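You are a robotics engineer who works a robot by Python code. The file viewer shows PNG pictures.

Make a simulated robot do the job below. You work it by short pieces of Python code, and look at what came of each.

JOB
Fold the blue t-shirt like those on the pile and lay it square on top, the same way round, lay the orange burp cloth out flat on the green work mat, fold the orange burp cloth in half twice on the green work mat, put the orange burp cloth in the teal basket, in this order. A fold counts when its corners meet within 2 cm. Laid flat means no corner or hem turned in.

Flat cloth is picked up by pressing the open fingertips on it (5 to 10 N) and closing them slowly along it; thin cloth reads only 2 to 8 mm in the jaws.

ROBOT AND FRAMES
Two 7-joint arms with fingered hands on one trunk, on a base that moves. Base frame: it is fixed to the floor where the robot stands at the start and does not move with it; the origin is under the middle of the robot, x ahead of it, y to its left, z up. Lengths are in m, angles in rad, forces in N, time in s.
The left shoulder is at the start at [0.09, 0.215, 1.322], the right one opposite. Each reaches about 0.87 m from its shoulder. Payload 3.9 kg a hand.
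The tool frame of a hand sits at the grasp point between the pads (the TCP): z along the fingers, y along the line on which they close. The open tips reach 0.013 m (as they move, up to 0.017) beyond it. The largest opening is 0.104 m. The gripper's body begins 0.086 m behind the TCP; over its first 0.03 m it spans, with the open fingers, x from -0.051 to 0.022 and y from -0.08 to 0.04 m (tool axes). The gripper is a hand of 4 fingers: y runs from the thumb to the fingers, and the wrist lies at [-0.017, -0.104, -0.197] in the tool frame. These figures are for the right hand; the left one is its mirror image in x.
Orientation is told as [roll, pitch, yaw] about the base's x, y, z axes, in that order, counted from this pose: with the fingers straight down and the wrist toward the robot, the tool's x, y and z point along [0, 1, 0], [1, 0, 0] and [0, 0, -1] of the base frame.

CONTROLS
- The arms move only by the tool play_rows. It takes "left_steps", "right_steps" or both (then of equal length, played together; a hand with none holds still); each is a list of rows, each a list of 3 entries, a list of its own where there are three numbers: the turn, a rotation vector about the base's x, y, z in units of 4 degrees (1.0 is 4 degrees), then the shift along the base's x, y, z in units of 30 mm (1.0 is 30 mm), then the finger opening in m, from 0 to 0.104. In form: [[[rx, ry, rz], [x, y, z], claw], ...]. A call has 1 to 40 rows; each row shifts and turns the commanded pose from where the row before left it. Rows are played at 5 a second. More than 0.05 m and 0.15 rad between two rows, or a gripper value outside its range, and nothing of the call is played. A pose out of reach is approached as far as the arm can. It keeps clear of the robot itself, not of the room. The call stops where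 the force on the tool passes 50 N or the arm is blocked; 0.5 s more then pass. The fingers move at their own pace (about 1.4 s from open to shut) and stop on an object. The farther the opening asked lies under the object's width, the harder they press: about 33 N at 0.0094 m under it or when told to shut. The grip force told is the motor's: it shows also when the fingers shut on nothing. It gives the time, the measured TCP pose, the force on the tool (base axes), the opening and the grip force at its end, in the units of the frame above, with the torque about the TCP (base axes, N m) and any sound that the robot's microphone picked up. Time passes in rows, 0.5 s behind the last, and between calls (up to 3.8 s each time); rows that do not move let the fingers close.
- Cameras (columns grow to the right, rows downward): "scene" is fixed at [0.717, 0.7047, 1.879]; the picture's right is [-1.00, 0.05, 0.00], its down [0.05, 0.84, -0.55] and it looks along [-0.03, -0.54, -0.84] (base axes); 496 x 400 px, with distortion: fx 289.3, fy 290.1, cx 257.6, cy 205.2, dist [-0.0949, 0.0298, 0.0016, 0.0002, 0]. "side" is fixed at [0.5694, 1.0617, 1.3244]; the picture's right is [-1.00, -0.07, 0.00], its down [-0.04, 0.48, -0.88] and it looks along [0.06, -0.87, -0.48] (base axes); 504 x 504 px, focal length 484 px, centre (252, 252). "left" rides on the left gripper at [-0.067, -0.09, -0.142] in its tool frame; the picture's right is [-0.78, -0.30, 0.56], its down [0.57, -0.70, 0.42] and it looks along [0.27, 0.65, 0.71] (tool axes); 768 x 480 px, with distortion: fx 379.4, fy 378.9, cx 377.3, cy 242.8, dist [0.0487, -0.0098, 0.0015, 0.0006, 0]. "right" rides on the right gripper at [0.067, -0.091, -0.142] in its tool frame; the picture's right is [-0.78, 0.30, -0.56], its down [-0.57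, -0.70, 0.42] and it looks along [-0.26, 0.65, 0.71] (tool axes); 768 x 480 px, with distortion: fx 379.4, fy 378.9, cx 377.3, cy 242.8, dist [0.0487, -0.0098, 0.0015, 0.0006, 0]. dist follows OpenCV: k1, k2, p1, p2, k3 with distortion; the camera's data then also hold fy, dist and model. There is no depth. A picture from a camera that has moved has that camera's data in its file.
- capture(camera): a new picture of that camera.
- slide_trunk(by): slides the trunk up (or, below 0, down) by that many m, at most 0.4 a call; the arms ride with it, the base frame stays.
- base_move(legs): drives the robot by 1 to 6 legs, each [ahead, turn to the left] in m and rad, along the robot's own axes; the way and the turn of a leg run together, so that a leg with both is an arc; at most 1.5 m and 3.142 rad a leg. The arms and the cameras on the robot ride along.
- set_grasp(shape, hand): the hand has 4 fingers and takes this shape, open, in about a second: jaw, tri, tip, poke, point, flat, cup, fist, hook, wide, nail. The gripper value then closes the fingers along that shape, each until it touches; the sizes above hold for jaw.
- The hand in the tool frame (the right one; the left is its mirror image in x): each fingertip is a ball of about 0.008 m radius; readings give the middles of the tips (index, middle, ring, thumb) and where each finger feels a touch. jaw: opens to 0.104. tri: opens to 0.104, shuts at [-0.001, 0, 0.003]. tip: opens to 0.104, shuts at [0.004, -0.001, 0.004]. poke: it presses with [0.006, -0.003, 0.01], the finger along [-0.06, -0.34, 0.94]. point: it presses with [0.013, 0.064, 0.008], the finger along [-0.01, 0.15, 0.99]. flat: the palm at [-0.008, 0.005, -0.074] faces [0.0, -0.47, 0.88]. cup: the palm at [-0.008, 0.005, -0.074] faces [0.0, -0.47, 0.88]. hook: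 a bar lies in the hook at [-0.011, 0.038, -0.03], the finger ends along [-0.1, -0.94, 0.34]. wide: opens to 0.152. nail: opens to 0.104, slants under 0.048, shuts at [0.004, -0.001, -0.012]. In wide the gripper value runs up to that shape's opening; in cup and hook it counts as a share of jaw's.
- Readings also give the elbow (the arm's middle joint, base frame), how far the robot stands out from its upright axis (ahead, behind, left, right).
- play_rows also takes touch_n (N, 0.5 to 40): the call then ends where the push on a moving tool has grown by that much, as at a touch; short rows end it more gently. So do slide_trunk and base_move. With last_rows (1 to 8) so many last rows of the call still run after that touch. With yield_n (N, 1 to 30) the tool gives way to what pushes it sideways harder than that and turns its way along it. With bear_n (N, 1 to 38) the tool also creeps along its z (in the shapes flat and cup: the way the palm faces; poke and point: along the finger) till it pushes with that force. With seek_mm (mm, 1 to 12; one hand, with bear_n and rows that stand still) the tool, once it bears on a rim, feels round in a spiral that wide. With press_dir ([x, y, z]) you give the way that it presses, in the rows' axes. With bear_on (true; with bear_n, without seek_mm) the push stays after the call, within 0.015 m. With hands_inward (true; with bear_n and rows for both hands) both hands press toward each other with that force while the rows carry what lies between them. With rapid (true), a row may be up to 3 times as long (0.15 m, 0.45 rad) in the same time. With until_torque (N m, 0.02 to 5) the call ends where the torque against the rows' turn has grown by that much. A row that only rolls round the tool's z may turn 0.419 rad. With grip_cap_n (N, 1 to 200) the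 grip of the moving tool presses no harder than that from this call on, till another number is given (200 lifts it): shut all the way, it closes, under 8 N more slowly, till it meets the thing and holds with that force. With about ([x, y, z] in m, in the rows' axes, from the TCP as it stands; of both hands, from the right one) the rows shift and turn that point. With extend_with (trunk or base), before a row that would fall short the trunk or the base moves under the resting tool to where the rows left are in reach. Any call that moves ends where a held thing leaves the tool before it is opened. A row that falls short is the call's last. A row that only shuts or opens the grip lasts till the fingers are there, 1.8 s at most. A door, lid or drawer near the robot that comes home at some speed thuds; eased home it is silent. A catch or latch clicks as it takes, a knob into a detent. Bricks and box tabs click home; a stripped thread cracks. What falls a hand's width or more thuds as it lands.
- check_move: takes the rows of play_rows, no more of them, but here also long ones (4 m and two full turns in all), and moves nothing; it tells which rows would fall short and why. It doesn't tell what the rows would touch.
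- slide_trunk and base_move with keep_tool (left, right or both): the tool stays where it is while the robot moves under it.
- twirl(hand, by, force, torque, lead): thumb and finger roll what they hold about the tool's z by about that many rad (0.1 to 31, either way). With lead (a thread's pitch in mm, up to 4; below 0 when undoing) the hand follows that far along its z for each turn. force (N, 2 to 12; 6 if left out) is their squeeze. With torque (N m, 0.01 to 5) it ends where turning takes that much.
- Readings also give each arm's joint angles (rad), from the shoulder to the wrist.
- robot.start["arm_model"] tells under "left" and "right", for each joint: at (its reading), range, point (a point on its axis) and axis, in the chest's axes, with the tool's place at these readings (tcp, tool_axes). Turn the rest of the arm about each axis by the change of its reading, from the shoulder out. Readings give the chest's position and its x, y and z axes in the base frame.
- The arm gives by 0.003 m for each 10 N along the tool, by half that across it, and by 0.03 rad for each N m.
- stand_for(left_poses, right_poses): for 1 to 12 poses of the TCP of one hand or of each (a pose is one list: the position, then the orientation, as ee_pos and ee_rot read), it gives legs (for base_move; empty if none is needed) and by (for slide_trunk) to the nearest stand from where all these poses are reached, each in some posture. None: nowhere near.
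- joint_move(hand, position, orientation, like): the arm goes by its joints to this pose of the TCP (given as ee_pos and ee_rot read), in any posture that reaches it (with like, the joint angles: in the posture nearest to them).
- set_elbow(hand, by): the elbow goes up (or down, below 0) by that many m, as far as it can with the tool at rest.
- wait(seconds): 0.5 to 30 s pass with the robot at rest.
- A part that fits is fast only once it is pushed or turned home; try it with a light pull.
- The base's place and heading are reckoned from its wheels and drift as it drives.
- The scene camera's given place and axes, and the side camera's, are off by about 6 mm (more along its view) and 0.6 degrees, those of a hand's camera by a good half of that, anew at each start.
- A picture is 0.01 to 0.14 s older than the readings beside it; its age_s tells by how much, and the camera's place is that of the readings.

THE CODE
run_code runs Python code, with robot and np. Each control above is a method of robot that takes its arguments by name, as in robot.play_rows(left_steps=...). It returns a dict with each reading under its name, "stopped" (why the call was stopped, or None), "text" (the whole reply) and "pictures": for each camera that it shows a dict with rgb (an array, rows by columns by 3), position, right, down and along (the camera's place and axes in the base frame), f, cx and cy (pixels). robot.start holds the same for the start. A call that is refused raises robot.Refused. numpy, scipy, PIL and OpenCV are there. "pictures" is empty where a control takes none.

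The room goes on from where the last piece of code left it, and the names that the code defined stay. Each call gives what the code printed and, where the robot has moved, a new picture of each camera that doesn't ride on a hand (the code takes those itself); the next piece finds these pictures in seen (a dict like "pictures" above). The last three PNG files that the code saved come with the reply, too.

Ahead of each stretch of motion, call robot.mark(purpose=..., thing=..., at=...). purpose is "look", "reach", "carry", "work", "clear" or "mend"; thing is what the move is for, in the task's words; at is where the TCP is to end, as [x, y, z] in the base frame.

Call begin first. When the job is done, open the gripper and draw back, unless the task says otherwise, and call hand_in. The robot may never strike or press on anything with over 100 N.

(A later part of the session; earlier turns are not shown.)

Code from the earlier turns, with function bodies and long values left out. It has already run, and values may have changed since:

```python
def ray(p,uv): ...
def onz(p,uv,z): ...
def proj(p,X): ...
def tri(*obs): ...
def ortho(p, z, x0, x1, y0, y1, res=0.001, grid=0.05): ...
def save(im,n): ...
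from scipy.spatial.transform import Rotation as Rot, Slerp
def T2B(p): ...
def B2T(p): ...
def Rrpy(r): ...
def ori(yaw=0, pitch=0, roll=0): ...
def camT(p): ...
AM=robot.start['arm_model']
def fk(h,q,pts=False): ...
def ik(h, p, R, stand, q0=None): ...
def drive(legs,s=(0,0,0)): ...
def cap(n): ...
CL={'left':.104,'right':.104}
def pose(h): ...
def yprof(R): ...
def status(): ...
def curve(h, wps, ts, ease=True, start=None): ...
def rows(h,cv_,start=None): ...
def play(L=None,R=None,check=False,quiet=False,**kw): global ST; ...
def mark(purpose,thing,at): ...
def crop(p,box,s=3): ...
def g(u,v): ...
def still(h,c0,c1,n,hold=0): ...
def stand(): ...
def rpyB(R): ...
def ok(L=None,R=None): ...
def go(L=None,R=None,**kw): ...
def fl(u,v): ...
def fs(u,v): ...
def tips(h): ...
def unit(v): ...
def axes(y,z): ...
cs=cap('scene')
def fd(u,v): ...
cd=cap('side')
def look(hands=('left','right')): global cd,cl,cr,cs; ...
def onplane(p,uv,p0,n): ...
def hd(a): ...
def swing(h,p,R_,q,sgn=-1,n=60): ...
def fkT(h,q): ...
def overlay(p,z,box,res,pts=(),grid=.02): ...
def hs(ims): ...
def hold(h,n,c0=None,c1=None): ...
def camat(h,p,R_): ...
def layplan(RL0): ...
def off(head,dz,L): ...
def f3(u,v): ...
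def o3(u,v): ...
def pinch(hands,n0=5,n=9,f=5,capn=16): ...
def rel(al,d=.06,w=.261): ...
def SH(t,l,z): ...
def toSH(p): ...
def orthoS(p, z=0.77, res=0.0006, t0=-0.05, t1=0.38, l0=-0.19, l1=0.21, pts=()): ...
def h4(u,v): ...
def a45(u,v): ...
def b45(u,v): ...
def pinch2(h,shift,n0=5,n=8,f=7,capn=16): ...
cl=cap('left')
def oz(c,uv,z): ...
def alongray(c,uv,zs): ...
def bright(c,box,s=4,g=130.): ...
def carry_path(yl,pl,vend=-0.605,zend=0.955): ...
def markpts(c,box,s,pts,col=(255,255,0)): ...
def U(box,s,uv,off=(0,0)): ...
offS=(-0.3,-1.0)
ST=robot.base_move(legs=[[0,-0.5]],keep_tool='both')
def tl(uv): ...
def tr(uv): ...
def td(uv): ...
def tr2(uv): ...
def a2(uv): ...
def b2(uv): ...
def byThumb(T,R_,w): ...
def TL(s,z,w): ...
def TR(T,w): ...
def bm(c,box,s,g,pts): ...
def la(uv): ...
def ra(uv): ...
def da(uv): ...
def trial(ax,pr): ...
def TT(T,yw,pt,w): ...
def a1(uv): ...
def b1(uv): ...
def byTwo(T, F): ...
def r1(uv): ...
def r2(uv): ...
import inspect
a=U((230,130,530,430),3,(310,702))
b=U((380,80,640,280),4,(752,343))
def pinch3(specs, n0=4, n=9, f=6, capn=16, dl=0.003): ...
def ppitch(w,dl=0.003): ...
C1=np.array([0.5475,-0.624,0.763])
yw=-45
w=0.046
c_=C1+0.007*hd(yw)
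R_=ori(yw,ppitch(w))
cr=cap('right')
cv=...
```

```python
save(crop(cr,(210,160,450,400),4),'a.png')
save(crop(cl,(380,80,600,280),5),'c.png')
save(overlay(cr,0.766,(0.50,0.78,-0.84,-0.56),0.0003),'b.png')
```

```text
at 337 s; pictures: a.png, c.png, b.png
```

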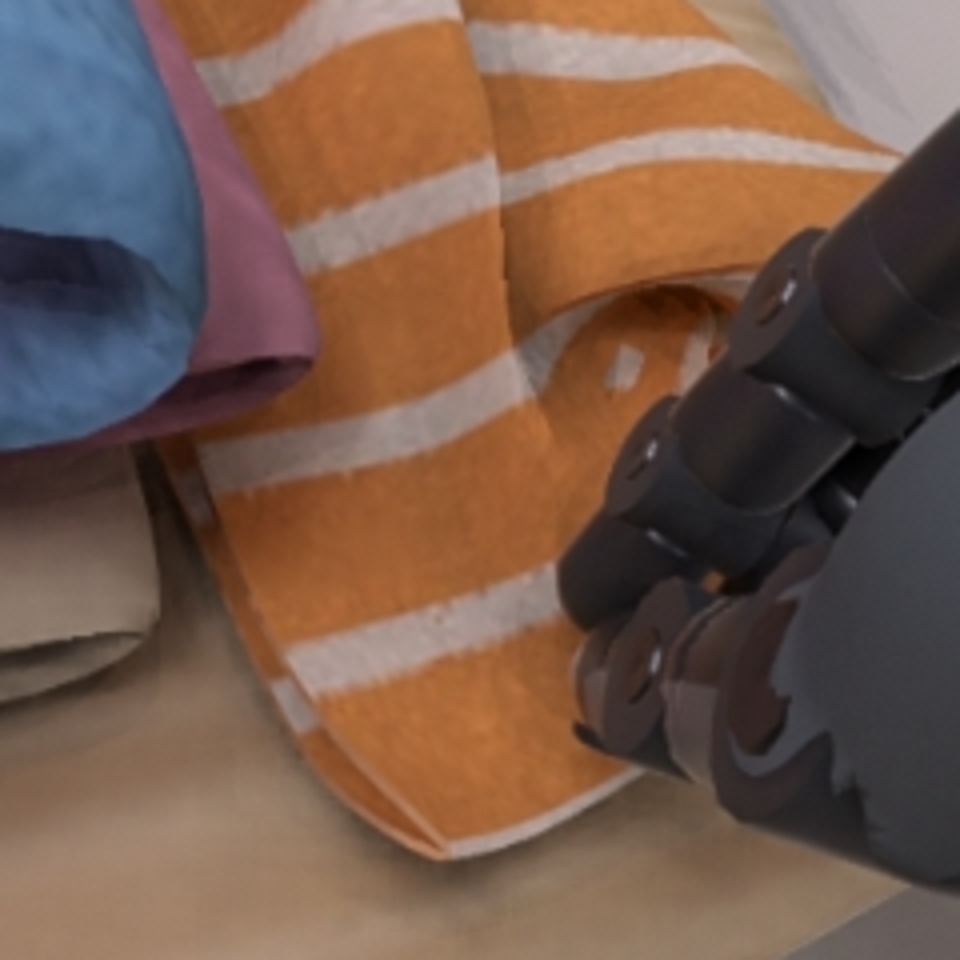

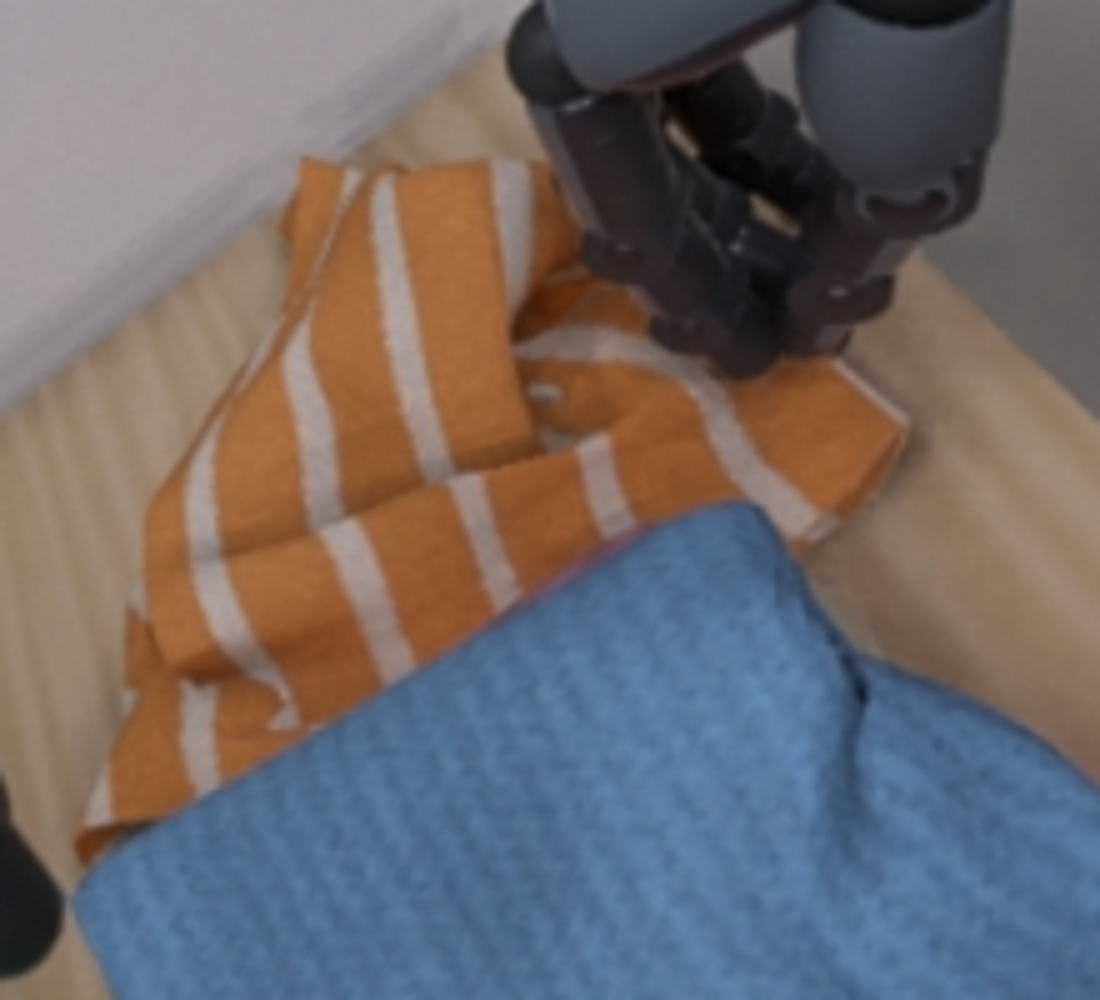

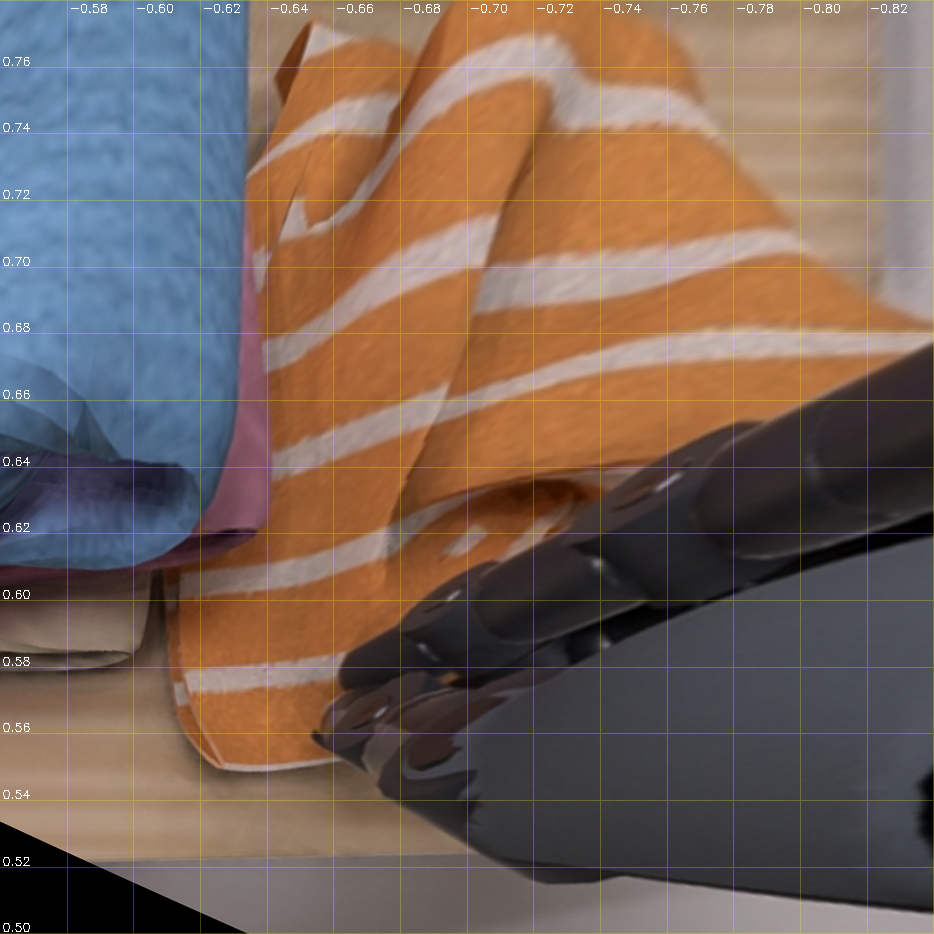

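```python
def dens(pl,n=200):
    pl=np.array(pl,float);s=np.r_[0,np.cumsum(np.linalg.norm(np.diff(pl,axis=0),axis=1))]
    t=np.linspace(0,s[-1],n);return np.stack([np.interp(t,s,pl[:,0]),np.interp(t,s,pl[:,1])],1)
def stereo_curve(c1,pts1,c2,pl2):
    out=[]
    D2=ray(c2,dens(pl2))
    for q in pts1:
        d1=ray(c1,q)[0];b=c2['position']-c1['position']
        n=np.cross(d1,D2);n/=np.linalg.norm(n,axis=1)[:,None]
        e=np.abs(n@b);i=e.argmin()
        X,_=tri((c1,q),(c2,dens(pl2)[i]));out.append((X,round(e[i],4),i))
    return out
bR=(210,160,450,400);bL=(380,80,600,280)
for nm,pr,pl in [('B',[(502,188),(600,158),(700,140),(800,145),(895,163)],[(440,475),(400,350),(385,180)]),
                 ('A',[(470,45),(600,52),(745,55)],[(325,520),(315,430),(300,340)]),
                 ('C',[(570,320),(640,285),(750,280)],[(520,330),(518,290),(512,165)]),
                 ('r3',[(300,252),(400,210),(495,178)],[(505,600),(470,490)]),
                 ('r2',[(220,468),(350,430),(520,375)],[(615,525),(595,440)])]:
    print(nm)
    for o in stereo_curve(cr,[U(bR,4,q) for q in pr],cl,[U(bL,5,q) for q in pl]): print('  ',o)
print(tri((cr,U(bR,4,(625,370))),(cl,U(bL,5,(543,393)))))
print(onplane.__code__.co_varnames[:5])
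```

```text
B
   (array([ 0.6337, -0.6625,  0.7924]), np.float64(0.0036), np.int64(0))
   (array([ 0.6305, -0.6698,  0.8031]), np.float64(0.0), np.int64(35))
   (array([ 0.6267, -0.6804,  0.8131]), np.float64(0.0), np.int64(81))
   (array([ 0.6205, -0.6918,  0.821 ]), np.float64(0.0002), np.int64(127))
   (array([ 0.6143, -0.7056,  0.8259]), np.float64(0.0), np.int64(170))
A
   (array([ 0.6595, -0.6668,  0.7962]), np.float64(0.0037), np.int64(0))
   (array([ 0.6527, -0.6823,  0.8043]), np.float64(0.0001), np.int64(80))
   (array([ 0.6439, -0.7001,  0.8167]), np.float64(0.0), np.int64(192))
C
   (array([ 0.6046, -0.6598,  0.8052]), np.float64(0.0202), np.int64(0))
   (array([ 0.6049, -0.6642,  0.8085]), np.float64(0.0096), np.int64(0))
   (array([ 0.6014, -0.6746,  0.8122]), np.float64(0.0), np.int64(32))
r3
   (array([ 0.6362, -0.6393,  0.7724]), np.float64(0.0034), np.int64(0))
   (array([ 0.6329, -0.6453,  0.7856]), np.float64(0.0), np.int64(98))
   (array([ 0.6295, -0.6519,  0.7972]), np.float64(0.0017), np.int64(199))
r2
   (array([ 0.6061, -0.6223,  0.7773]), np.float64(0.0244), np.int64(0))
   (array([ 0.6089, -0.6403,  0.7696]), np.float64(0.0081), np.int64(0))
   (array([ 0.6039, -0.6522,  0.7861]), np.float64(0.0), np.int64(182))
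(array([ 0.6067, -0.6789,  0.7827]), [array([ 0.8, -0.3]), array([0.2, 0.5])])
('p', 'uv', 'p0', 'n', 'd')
at 337 s; pictures: none, as the robot has not moved
```

```python
G=np.array([0.617,-0.697,0.782])
mark('mend','orange burp cloth',G)
R_=ori(-22,10)
cv=curve('right',[([0.572,-0.662,0.848],ori(-36,13),0.04),([0.612,-0.694,0.850],R_,0.075),(G,R_,0.075)],[4,8,13])
go(R=cv)
cr=cap('right');save(cr['rgb'],'b.png')
play(R=hold('right',7,None,0)+hold('right',2,0,0),grip_cap_n=20)
print(ST['right_fingertips'])
look()
save(crop(cr,(200,100,560,420),3),'a.png')
save(crop(cl,(380,40,640,280),4),'c.png')
```

```text
t 340.0 stopped None
left [ 0.6884 -0.4385  0.9547] ypr [-85.1   5.4   0.2] F [ 0.6 -0.6 -0.4] w 0.0384 gf 0.0 elb [0.69 0.04 1.16] q [1.063, 0.988, -1.22, 2.061, 1.021, -0.78, 0.445]
right [ 0.6164 -0.6983  0.7804] ypr [-22.3   9.9   0.3] F [-0.2  0.2  2.7] w 0.0726 gf 0.1 elb [ 0.14 -0.61  1.01] q [0.22, 0.846, -0.656, 1.695, 0.274, -0.675, 0.766]
t 342.6 stopped None
left [ 0.6886 -0.4385  0.9546] ypr [-85.1   5.4   0.2] F [0.7 0.2 0.1] w 0.0384 gf 0.0 elb [0.69 0.04 1.16] q [1.063, 0.988, -1.22, 2.061, 1.021, -0.78, 0.445]
right [ 0.6167 -0.6981  0.7805] ypr [-22.3   9.9   0.3] F [ 0.1 -0.3  2.8] w 0.0098 gf 19.9 elb [ 0.14 -0.61  1.02] q [0.218, 0.845, -0.656, 1.695, 0.271, -0.675, 0.768]
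[[0.0078, 0.0133, 0.0038], [-0.0109, 0.0134, 0.0036], [-0.0306, 0.0097, 0.0011], [0.0012, -0.0046, 0.0001]]
at 343 s; pictures: scene, side, b.png, a.png, c.png
```

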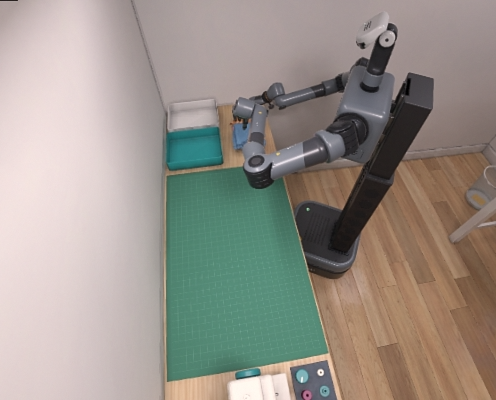

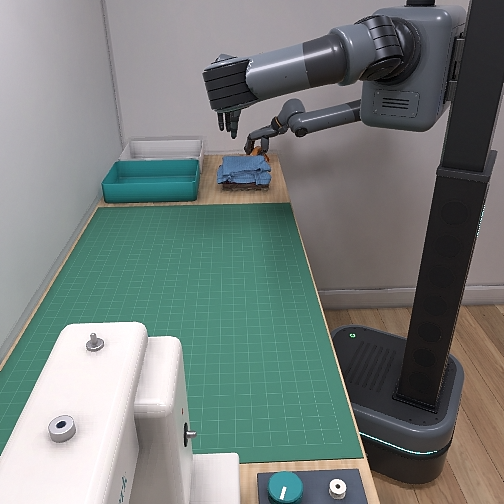

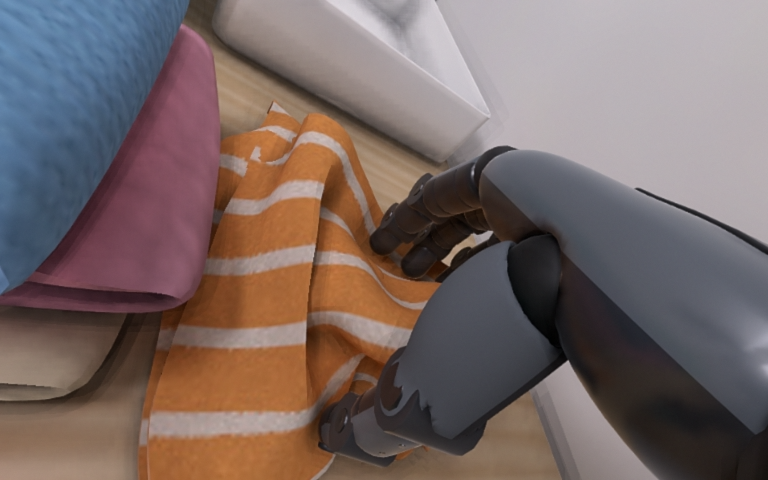

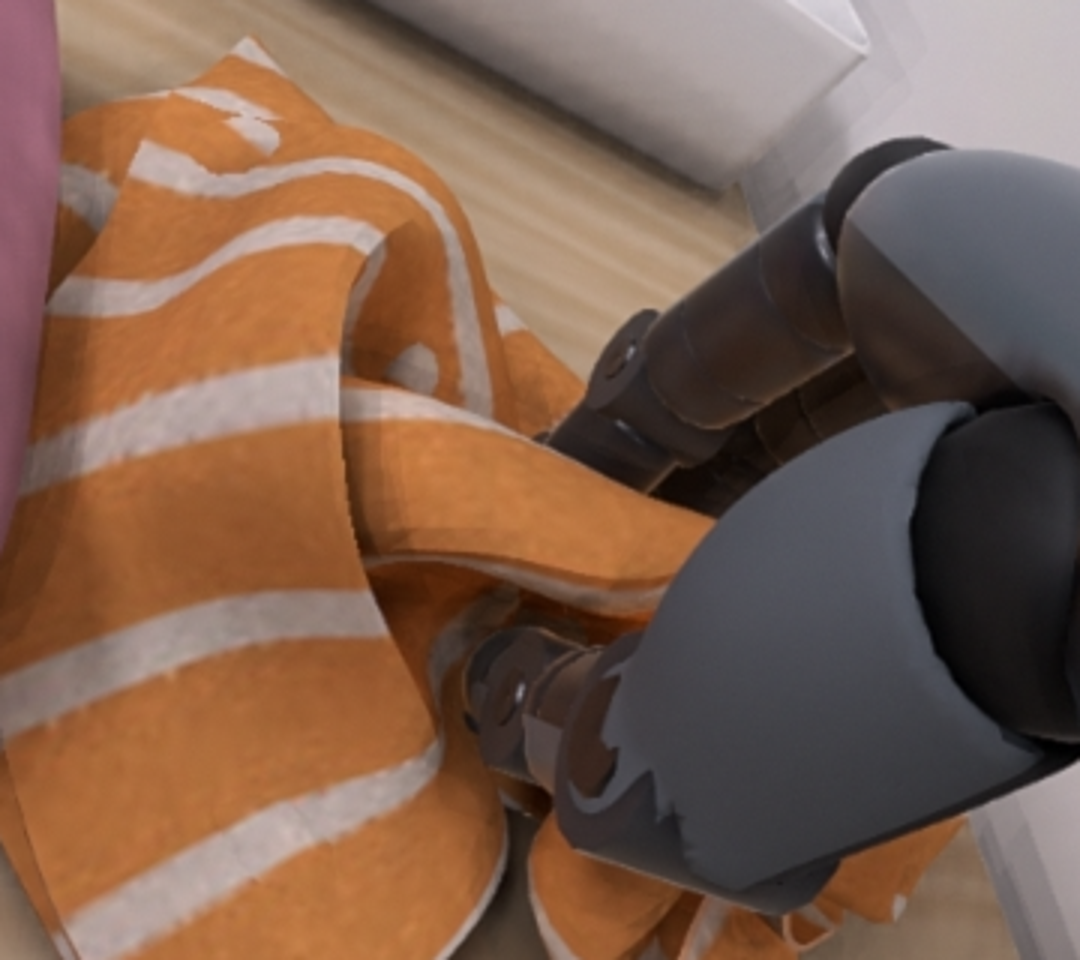

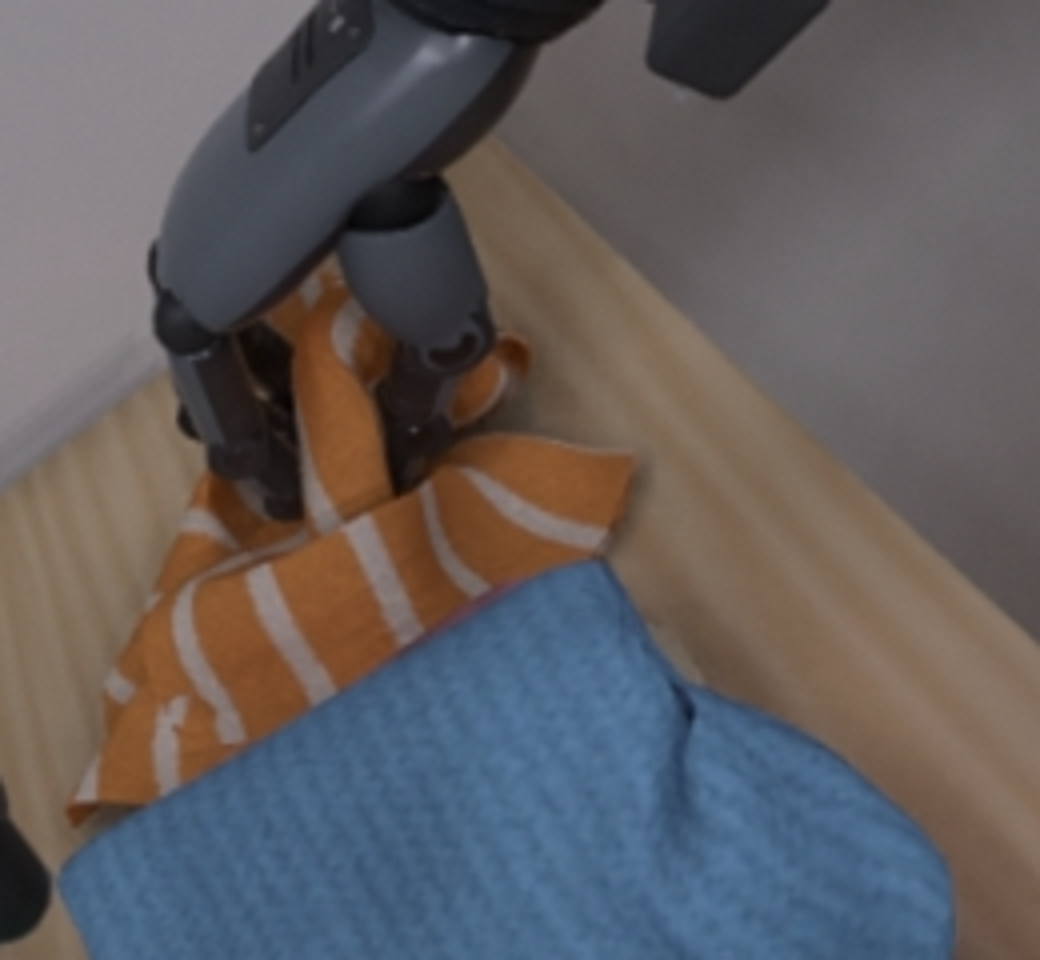

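```python
mark('carry','orange burp cloth',[0.64,-0.715,1.12])
cv=curve('right',[([0.62,-0.705,0.84],ori(-22,12),0),([0.63,-0.72,0.96],ori(-22,20),0),([0.64,-0.715,1.12],ori(-22,32),0)],[4,9,16])
go(R=cv)
look()
save(cr['rgb'],'a.png');save(cl['rgb'],'c.png');save(crop(cd,(150,0,400,220),4),'b.png')
```

```text
t 347.1 stopped None
left [ 0.6887 -0.4388  0.9544] ypr [-85.1   5.4   0.2] F [ 0.4  0.8 -0.4] w 0.0384 gf 0.1 elb [0.69 0.04 1.16] q [1.063, 0.988, -1.22, 2.061, 1.021, -0.78, 0.443]
right [ 0.6407 -0.7142  1.1194] ypr [-21.9  31.7  -0.6] F [0.1 0.7 0.4] w 0.0058 gf 20.2 elb [ 0.12 -0.67  1.11] q [0.344, 1.19, -0.283, 2.161, 0.503, -0.88, 0.852]
at 347 s; pictures: scene, side, a.png, c.png, b.png
```

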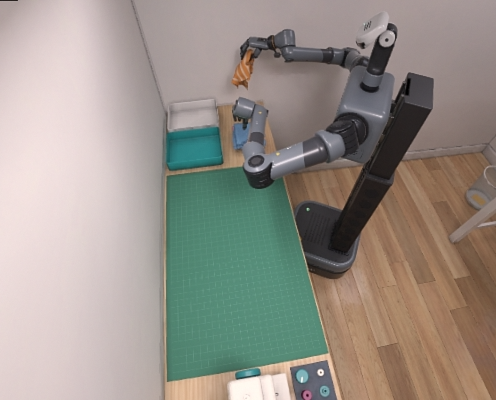

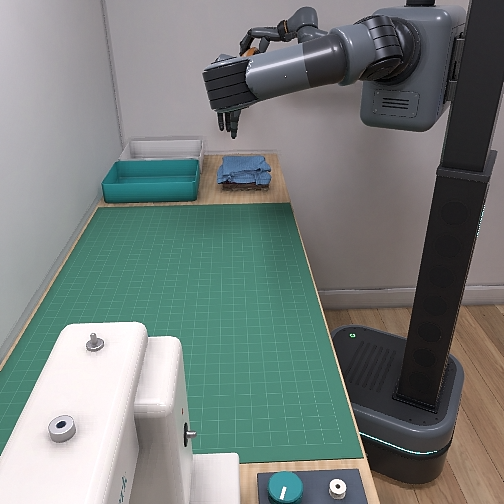

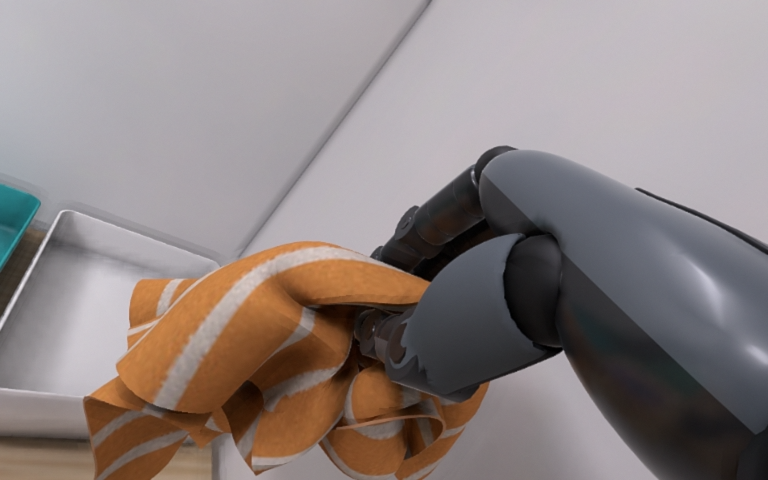

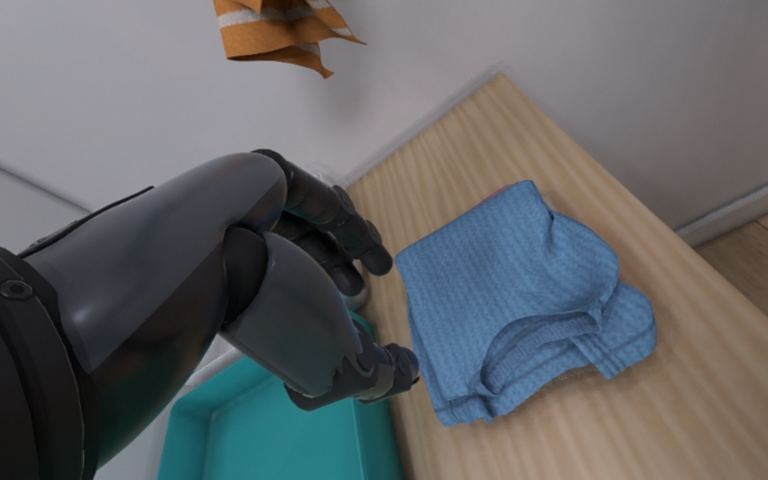

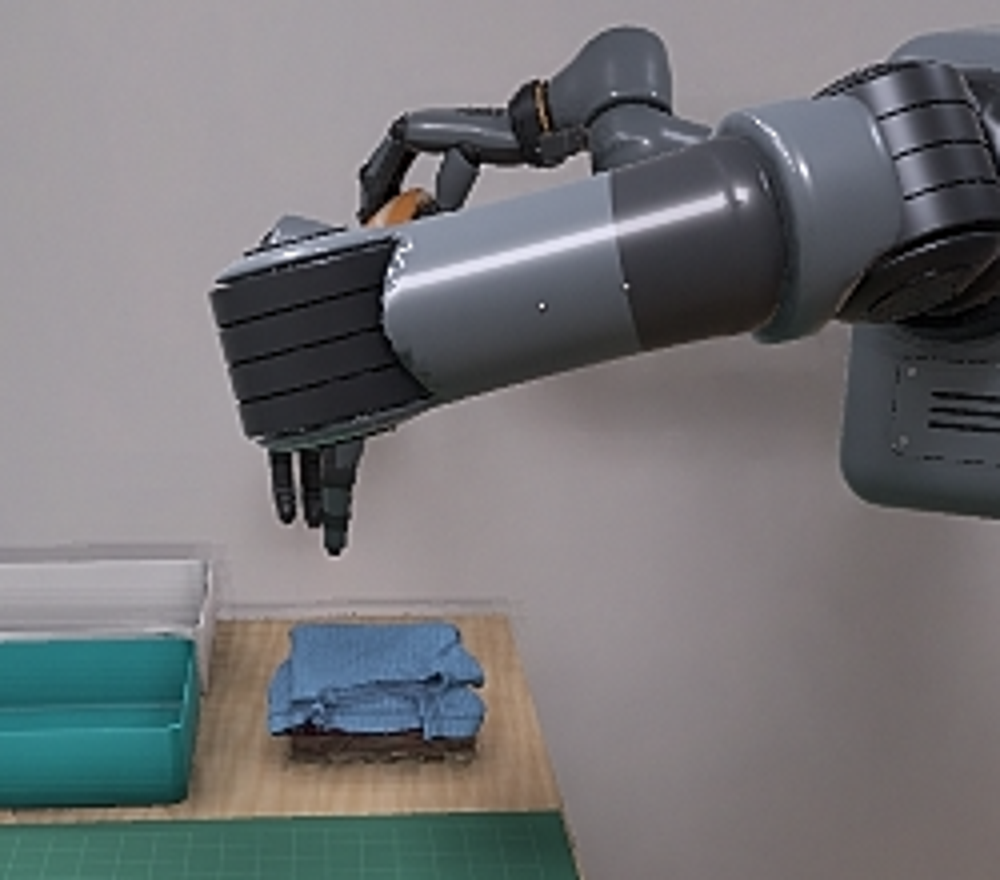

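```python
save(crop(cr,(60,220,520,480),3),'a.png');save(crop(cl,(200,0,380,100),6),'c.png');save(crop(cs,(220,30,280,100),12),'b.png')
```

```text
at 347 s; pictures: a.png, c.png, b.png
```

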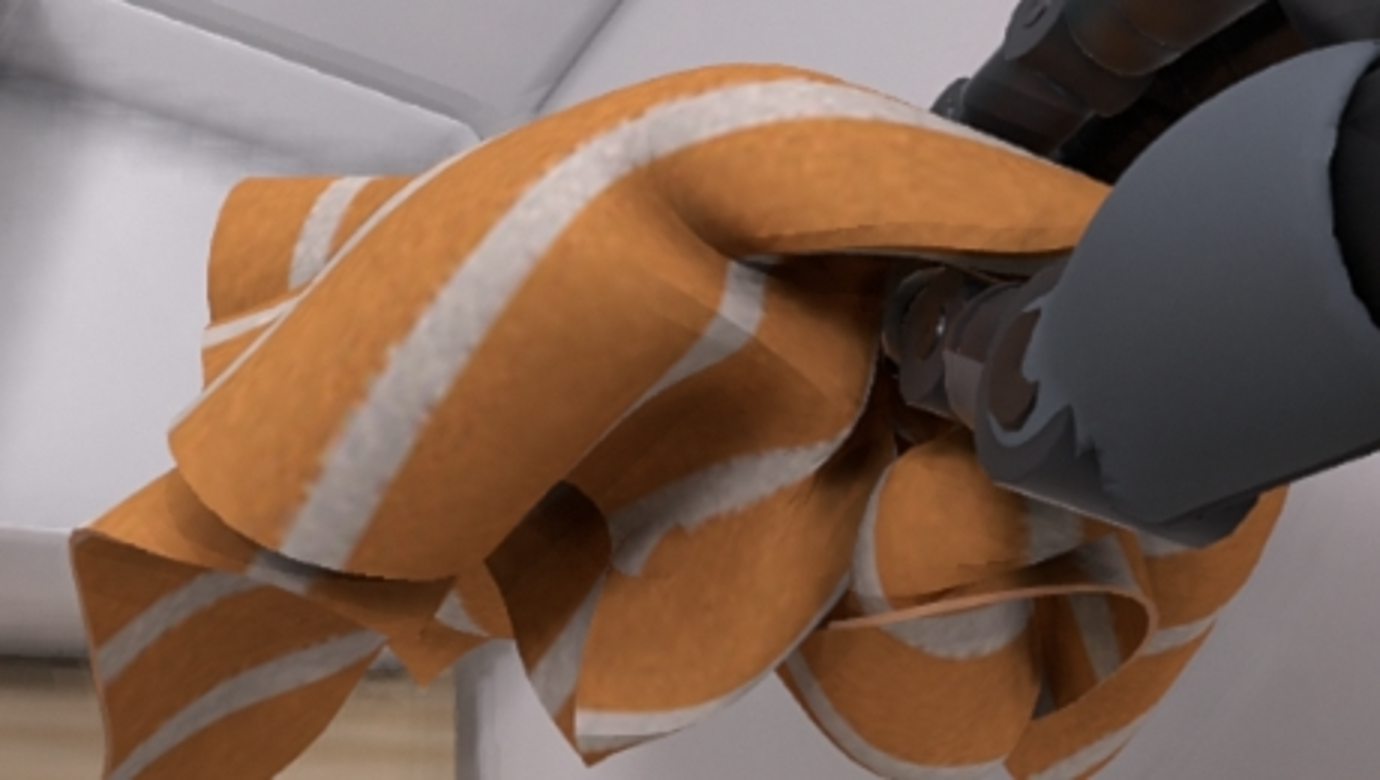

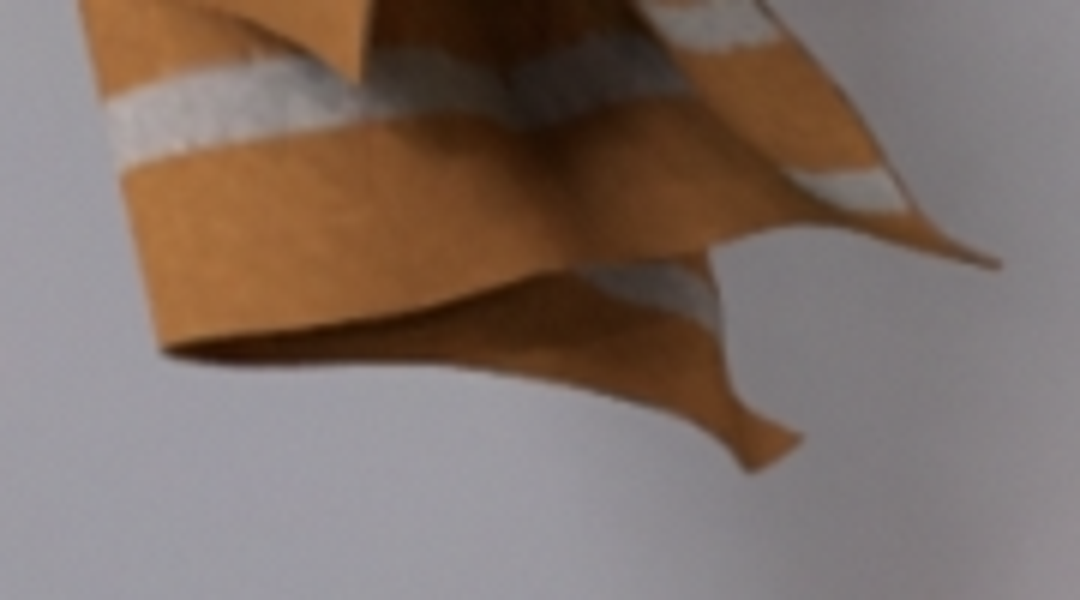

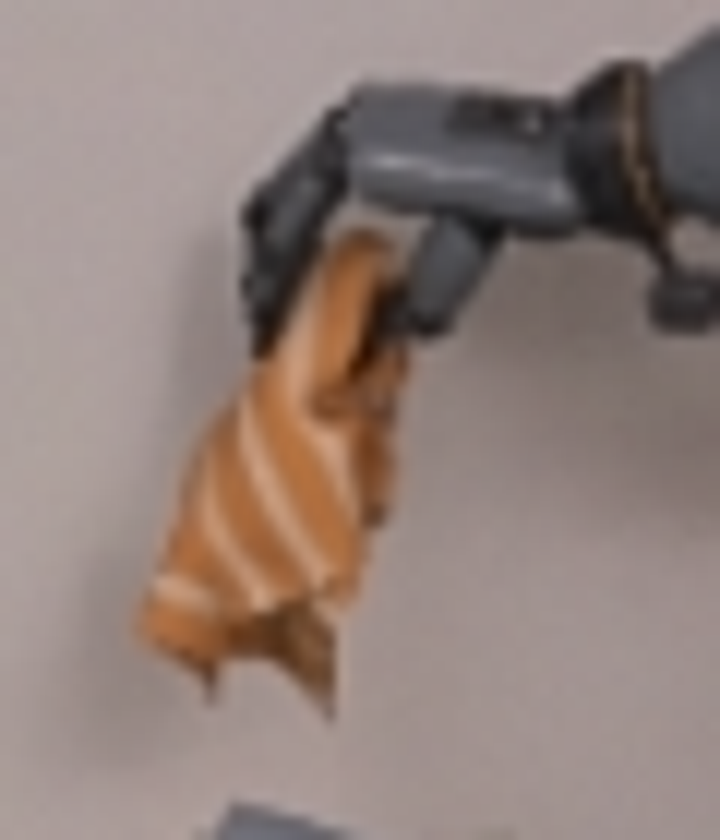

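```python
bL=(200,0,380,100);bS=(220,30,280,100);bR=(60,220,520,480)
K1=tri((cl,U(bL,6,(1000,265))),(cs,U(bS,12,(330,722),offS)));print('K1',K1)
K2=tri((cl,U(bL,6,(752,472))),(cs,U(bS,12,(212,705),offS)));print('K2',K2)
print('K2r',tri((cl,U(bL,6,(752,472))),(cr,U(bR,3,(428,685)))),tri((cl,U(bL,6,(803,438))),(cr,U(bR,3,(428,685)))))
print('fold',tri((cl,U(bL,6,(162,350))),(cs,U(bS,12,(140,635),offS))),tri((cl,U(bL,6,(162,350))),(cr,U(bR,3,(207,300)))))
print('K3',tri((cl,U(bL,6,(358,85))),(cr,U(bR,3,(75,535)))))
print(proj(cr,np.array([K1[0],K2[0]])))
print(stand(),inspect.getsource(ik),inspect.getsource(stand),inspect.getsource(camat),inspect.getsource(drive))
```

```text
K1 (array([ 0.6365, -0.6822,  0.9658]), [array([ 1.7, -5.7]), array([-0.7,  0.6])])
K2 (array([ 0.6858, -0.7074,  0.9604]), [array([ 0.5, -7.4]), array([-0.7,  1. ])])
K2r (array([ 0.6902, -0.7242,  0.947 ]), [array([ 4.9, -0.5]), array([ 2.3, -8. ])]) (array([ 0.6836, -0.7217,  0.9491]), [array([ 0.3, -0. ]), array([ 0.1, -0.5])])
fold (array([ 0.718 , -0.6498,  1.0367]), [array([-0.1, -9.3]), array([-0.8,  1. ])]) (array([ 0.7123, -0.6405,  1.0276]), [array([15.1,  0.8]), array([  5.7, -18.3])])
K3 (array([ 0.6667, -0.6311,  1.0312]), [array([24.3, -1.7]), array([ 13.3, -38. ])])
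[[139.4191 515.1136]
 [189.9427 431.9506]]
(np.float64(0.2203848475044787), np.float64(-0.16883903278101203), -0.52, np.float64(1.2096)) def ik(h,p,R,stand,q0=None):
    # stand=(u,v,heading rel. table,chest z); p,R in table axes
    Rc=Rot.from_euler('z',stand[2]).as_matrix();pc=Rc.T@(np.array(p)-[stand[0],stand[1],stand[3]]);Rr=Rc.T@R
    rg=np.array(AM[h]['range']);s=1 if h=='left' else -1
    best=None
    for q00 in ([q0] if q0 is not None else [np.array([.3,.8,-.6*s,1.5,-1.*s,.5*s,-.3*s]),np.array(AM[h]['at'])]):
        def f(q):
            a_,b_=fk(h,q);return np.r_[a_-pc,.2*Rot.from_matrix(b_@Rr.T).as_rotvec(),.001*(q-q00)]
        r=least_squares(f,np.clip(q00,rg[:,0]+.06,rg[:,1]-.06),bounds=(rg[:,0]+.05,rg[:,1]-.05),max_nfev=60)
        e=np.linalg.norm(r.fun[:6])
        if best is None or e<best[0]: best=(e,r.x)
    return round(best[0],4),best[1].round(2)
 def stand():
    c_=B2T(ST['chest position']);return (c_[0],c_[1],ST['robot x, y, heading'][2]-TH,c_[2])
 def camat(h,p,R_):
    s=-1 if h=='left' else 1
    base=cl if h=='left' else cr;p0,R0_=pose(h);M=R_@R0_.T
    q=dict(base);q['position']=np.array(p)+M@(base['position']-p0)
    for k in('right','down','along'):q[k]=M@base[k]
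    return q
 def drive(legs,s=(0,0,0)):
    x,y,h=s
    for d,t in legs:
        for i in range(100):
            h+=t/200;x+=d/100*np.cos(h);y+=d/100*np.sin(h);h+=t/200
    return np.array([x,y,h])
at 347 s; pictures: none, as the robot has not moved
```

```python
print(np.array(AM['left']['range']).round(2).tolist());print(np.array(AM['right']['range']).round(2).tolist())
def shake(h,head,elev=0,tw=0):
    # handshake: z at heading/elevation, index up; tw turns y upward (tw=90: thumb below, fingers above)
    z=np.array([np.cos(np.radians(head))*np.cos(np.radians(elev)),np.sin(np.radians(head))*np.cos(np.radians(elev)),np.sin(np.radians(elev))])
    s=1 if h=='left' else -1
    y0=s*np.array([-np.sin(np.radians(head)),np.cos(np.radians(head)),0]);up=s*np.cross(z,y0)
    y=y0*np.cos(np.radians(tw))+up*np.sin(np.radians(tw))
    return np.stack([np.cross(y,z),y,z],1)
S0=(0.2204,-0.1688,-0.02,1.2096)
qL=np.array(ST['left_joint angles']);qR=np.array(ST['right_joint angles'])
for P in [(0.80,-0.25,1.0),(0.85,-0.15,1.0)]:
    print(P)
    for yw in (-45,-30,-15):
        print(' right',yw,ik('right',np.array(P)+[0.01,-0.03,0.16],ori(yw,32),S0,qR))
    for head in (-60,-30,-10,10):
        for tw in (0,45,90):
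            print(' left',head,tw,ik('left',P,shake('left',head,10,tw),S0,qL))
```

```text
[[-1.15, 2.97], [-0.4, 2.57], [-2.57, 2.57], [0.03, 2.51], [-2.86, 2.86], [-2.01, 2.01], [-3.0, 3.0]]
[[-1.15, 2.97], [-0.4, 2.57], [-2.57, 2.57], [0.03, 2.51], [-2.86, 2.86], [-2.01, 2.01], [-3.0, 3.0]]
(0.8, -0.25, 1.0)
 right -45 (np.float64(0.0), array([ 0.8 , -0.04, -0.52,  1.69, -0.88, -1.96,  0.93]))
 right -30 (np.float64(0.0), array([ 1.44,  0.91, -1.31,  2.15,  0.46, -1.96,  1.83]))
 right -15 (np.float64(0.0), array([ 0.87,  0.67, -0.77,  2.17, -0.02, -1.8 ,  1.2 ]))
 left -60 0 (np.float64(0.0), array([ 0.43,  0.54, -0.9 ,  1.94,  2.2 ,  0.71,  0.04]))
 left -60 45 (np.float64(0.0), array([ 0.34,  0.36, -0.93,  1.63,  1.07,  0.77,  0.27]))
 left -60 90 (np.float64(0.0), array([ 0.63,  0.44, -1.19,  1.3 ,  0.76,  1.18,  0.05]))
 left -30 0 (np.float64(0.0), array([-0.01, -0.18, -0.69,  1.79,  1.54,  0.8 , -0.21]))
 left -30 45 (np.float64(0.0), array([ 0.18,  0.02, -0.83,  1.56,  1.06,  0.99, -0.26]))
 left -30 90 (np.float64(0.0), array([ 0.34,  0.26, -0.95,  1.49,  0.8 ,  1.01, -0.56]))
 left -10 0 (np.float64(0.0), array([ 0.14, -0.35, -0.72,  1.5 ,  1.34,  1.25, -0.12]))
 left -10 45 (np.float64(0.0001), array([ 0.74,  0.09, -1.38,  0.99, -1.31, -1.79,  2.95]))
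 left -10 90 (np.float64(0.0), array([ 0.79,  0.32, -1.45,  1.11, -1.6 , -1.58,  2.37]))
 left 10 0 (np.float64(0.0685), array([ 0.4 , -0.34, -0.76,  1.1 , -1.56, -1.67,  2.95]))
 left 10 45 (np.float64(0.0001), array([ 0.76, -0.23, -1.19,  0.56, -1.35, -1.96,  2.89]))
 left 10 90 (np.float64(0.0), array([ 1.01,  0.12, -1.8 ,  0.95, -1.06, -1.96,  2.16]))
(0.85, -0.15, 1.0)
 right -45 (np.float64(0.0), array([ 1.08, -0.15, -0.58,  1.24, -0.72, -1.96,  1.19]))
 right -30 (np.float64(0.0), array([ 1.45,  0.5 , -1.25,  1.71,  0.34, -1.96,  1.71]))
 right -15 (np.float64(0.0), array([ 1.09,  0.41, -0.91,  1.8 , -0.04, -1.77,  1.27]))
 left -60 0 (np.float64(0.0), array([ 0.47,  0.79, -0.86,  1.91,  2.19,  0.61,  0.3 ]))
 left -60 45 (np.float64(0.0), array([ 0.41,  0.56, -0.9 ,  1.57,  1.08,  0.83,  0.51]))
 left -60 90 (np.float64(0.0), array([ 0.69,  0.56, -1.19,  1.14,  0.79,  1.32,  0.26]))
 left -30 0 (np.float64(0.0), array([ 0.13,  0.15, -0.57,  1.87,  1.89,  0.8 , -0.21]))
 left -30 45 (np.float64(0.0), array([ 0.2 ,  0.19, -0.67,  1.61,  1.11,  0.88, -0.11]))
 left -30 90 (np.float64(0.0), array([ 0.39,  0.45, -0.89,  1.45,  0.84,  1.05, -0.36]))
 left -10 0 (np.float64(0.0), array([ 0.09, -0.26, -0.5 ,  1.67,  1.41,  0.99, -0.16]))
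 left -10 45 (np.float64(0.0), array([ 0.22, -0.02, -0.65,  1.48,  1.08,  1.14, -0.37]))
 left -10 90 (np.float64(0.0), array([ 0.22,  0.16, -0.68,  1.46,  0.7 ,  0.99, -0.68]))
 left 10 0 (np.float64(0.06), array([ 0.34, -0.23, -0.58,  1.25, -1.57, -1.48,  2.95]))
 left 10 45 (np.float64(0.0), array([ 0.82,  0.13, -1.38,  0.85, -1.08, -1.96,  2.94]))
 left 10 90 (np.float64(0.0001), array([ 1.02,  0.38, -1.8 ,  1.07, -1.05, -1.91,  2.3 ]))
at 347 s; pictures: none, as the robot has not moved
```

```python
pR0,RR0=pose('right');K1r=np.array([0.635,-0.685,0.962])-pR0;K2r=np.array([0.684,-0.722,0.949])-pR0
mark('carry','orange burp cloth',[0.85,-0.447,1.12])
ST=robot.base_move(legs=[[0,0.5]]);status();print(stand())
look()
save(cr['rgb'],'a.png');save(cl['rgb'],'c.png');save(hs([crop(cd,(100,0,350,250),3),crop(cs,(150,30,300,180),5)]),'b.png')
```

```text
t 349.6 stopped None
left [ 0.762  -0.1878  0.955 ] ypr [-57.2   5.3   0.2] F [0.6 0.1 0.4] w 0.0384 gf 0.0 elb [0.54 0.23 1.17] q [1.061, 0.99, -1.218, 2.063, 1.021, -0.782, 0.445]
right [ 0.8472 -0.4545  1.1192] ypr [ 6.4 32.  -0.3] F [ 0.1  0.9 -0.5] w 0.0059 gf 19.9 elb [ 0.37 -0.66  1.12] q [0.337, 1.189, -0.279, 2.157, 0.503, -0.867, 0.846]
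(np.float64(0.22036328947039668), np.float64(-0.16903786751431213), -0.033, np.float64(1.2096))
at 350 s; pictures: scene, side, a.png, c.png, b.png
```

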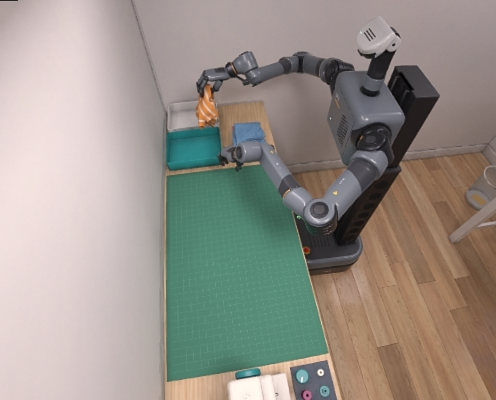

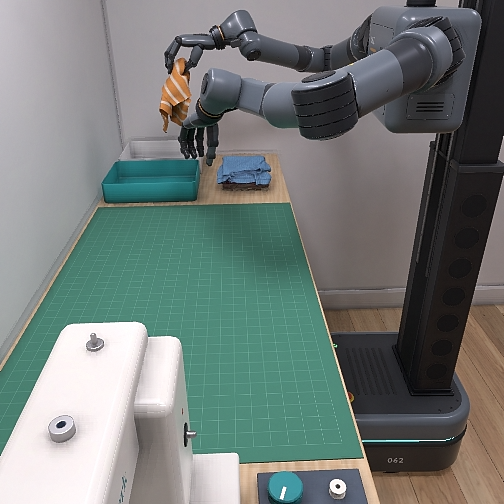

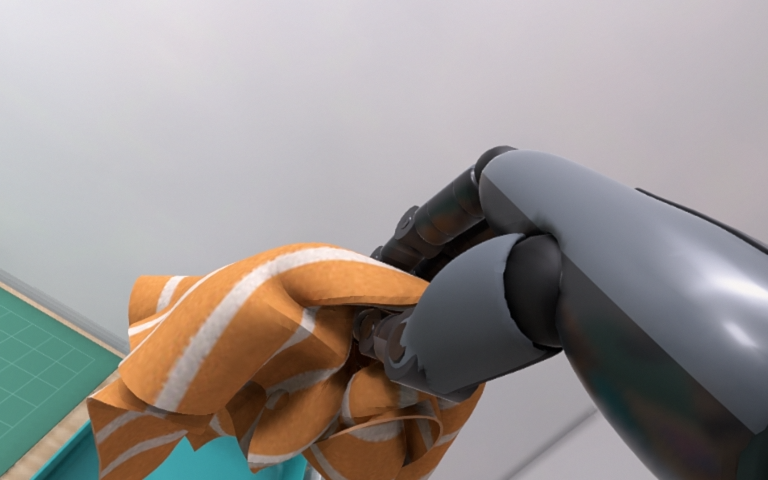

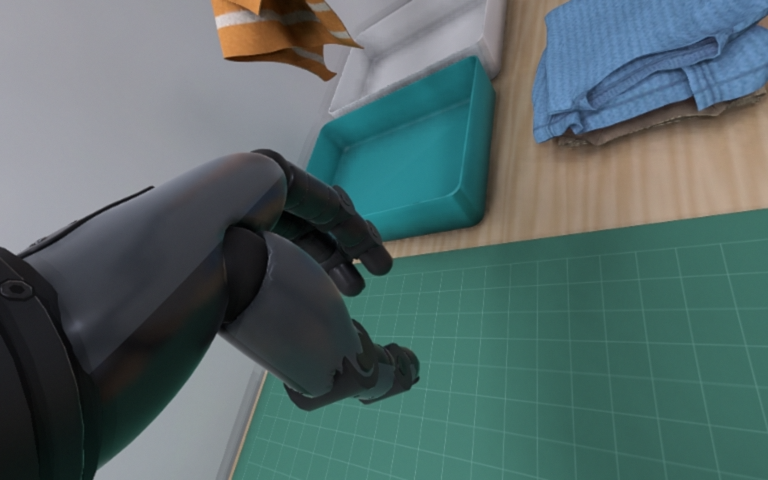

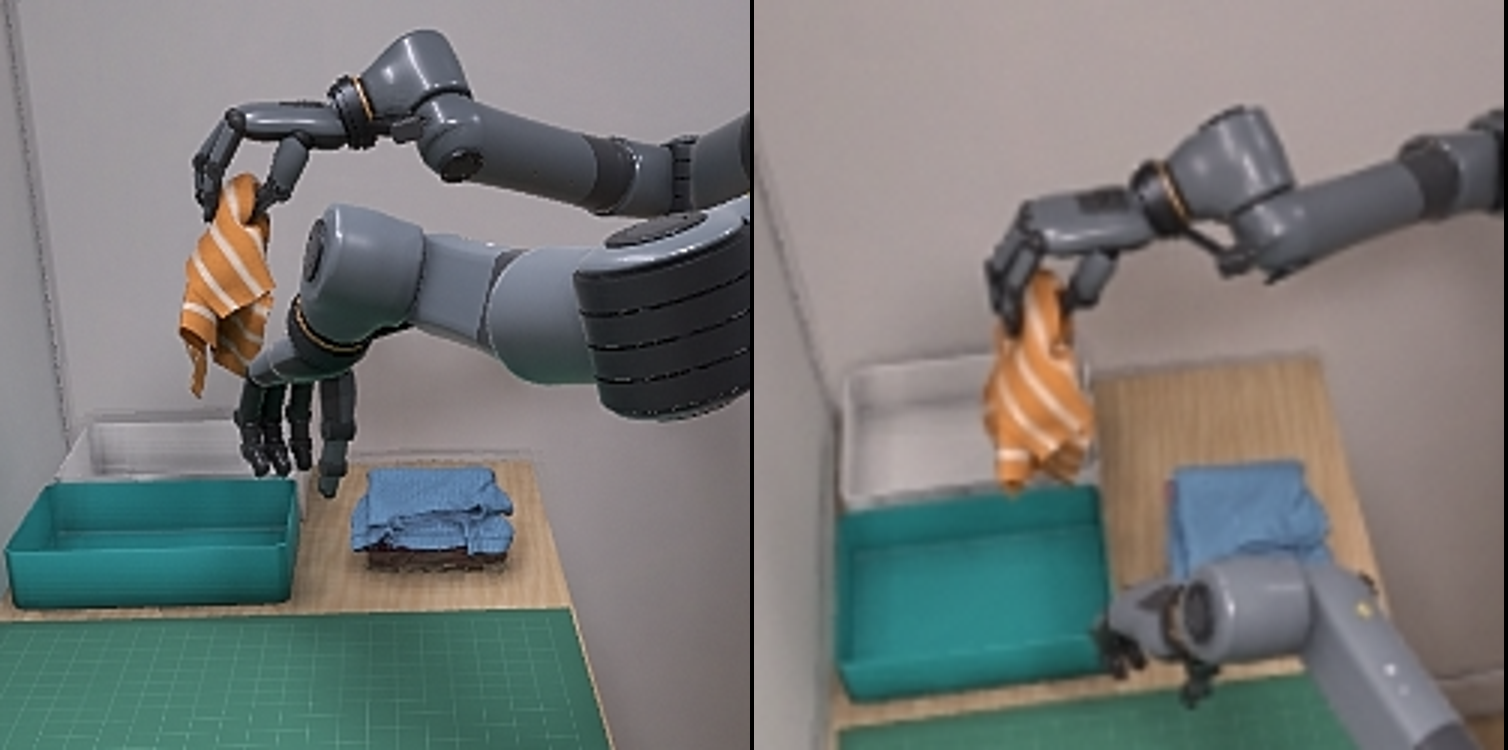

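```python
Rz=lambda d:Rot.from_euler('z',d,degrees=True).as_matrix()
pR=np.array([0.85,-0.19,1.16]);RR=ori(-12,30)
K1p=pR+Rz(10)@K1r;print(K1p)
RL=shake('left',-30,10,35);pL=K1p-0.10*RL[:,2]
mark('carry','orange burp cloth',pR)
L=curve('left',[(pL,RL,0.07)],[16]);R=curve('right',[(pR,RR,0)],[16])
play(L,R,check=True)
go(L,R)
look()
save(cr['rgb'],'a.png');save(cl['rgb'],'c.png');save(hs([crop(cd,(60,0,310,250),3),crop(cs,(150,60,300,210),5)]),'b.png')
```

```text
[ 0.8393 -0.1622  1.0026]
left_steps 16 max step 0.007566156095034942 max turn 0.1913910528901191
right_steps 16 max step 0.024958301415055888 max turn 0.029874918143865715
every row is in reach
left fingertips at the last pose, as now bent (base frame): [[0.769, -0.015, 1.009], [0.776, -0.005, 0.993], [0.781, 0.006, 0.975], [0.757, -0.055, 0.969]]
right fingertips at the last pose, as now bent (base frame): [[0.881, -0.09, 1.163], [0.877, -0.109, 1.163], [0.869, -0.127, 1.163], [0.863, -0.096, 1.157]]
Traceback (most recent call last):
  File "code156", line 8, in <module>
    go(L,R)
    ~~^^^^^
  File "code16", line 17, in go
    return play(L,R,**kw)
  File "code8", line 42, in play
    ST=robot.play_rows(**a_,**kw)
Refused: row 5 steps farther than a row can; nothing moved
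at 350 s; pictures: scene, side
```

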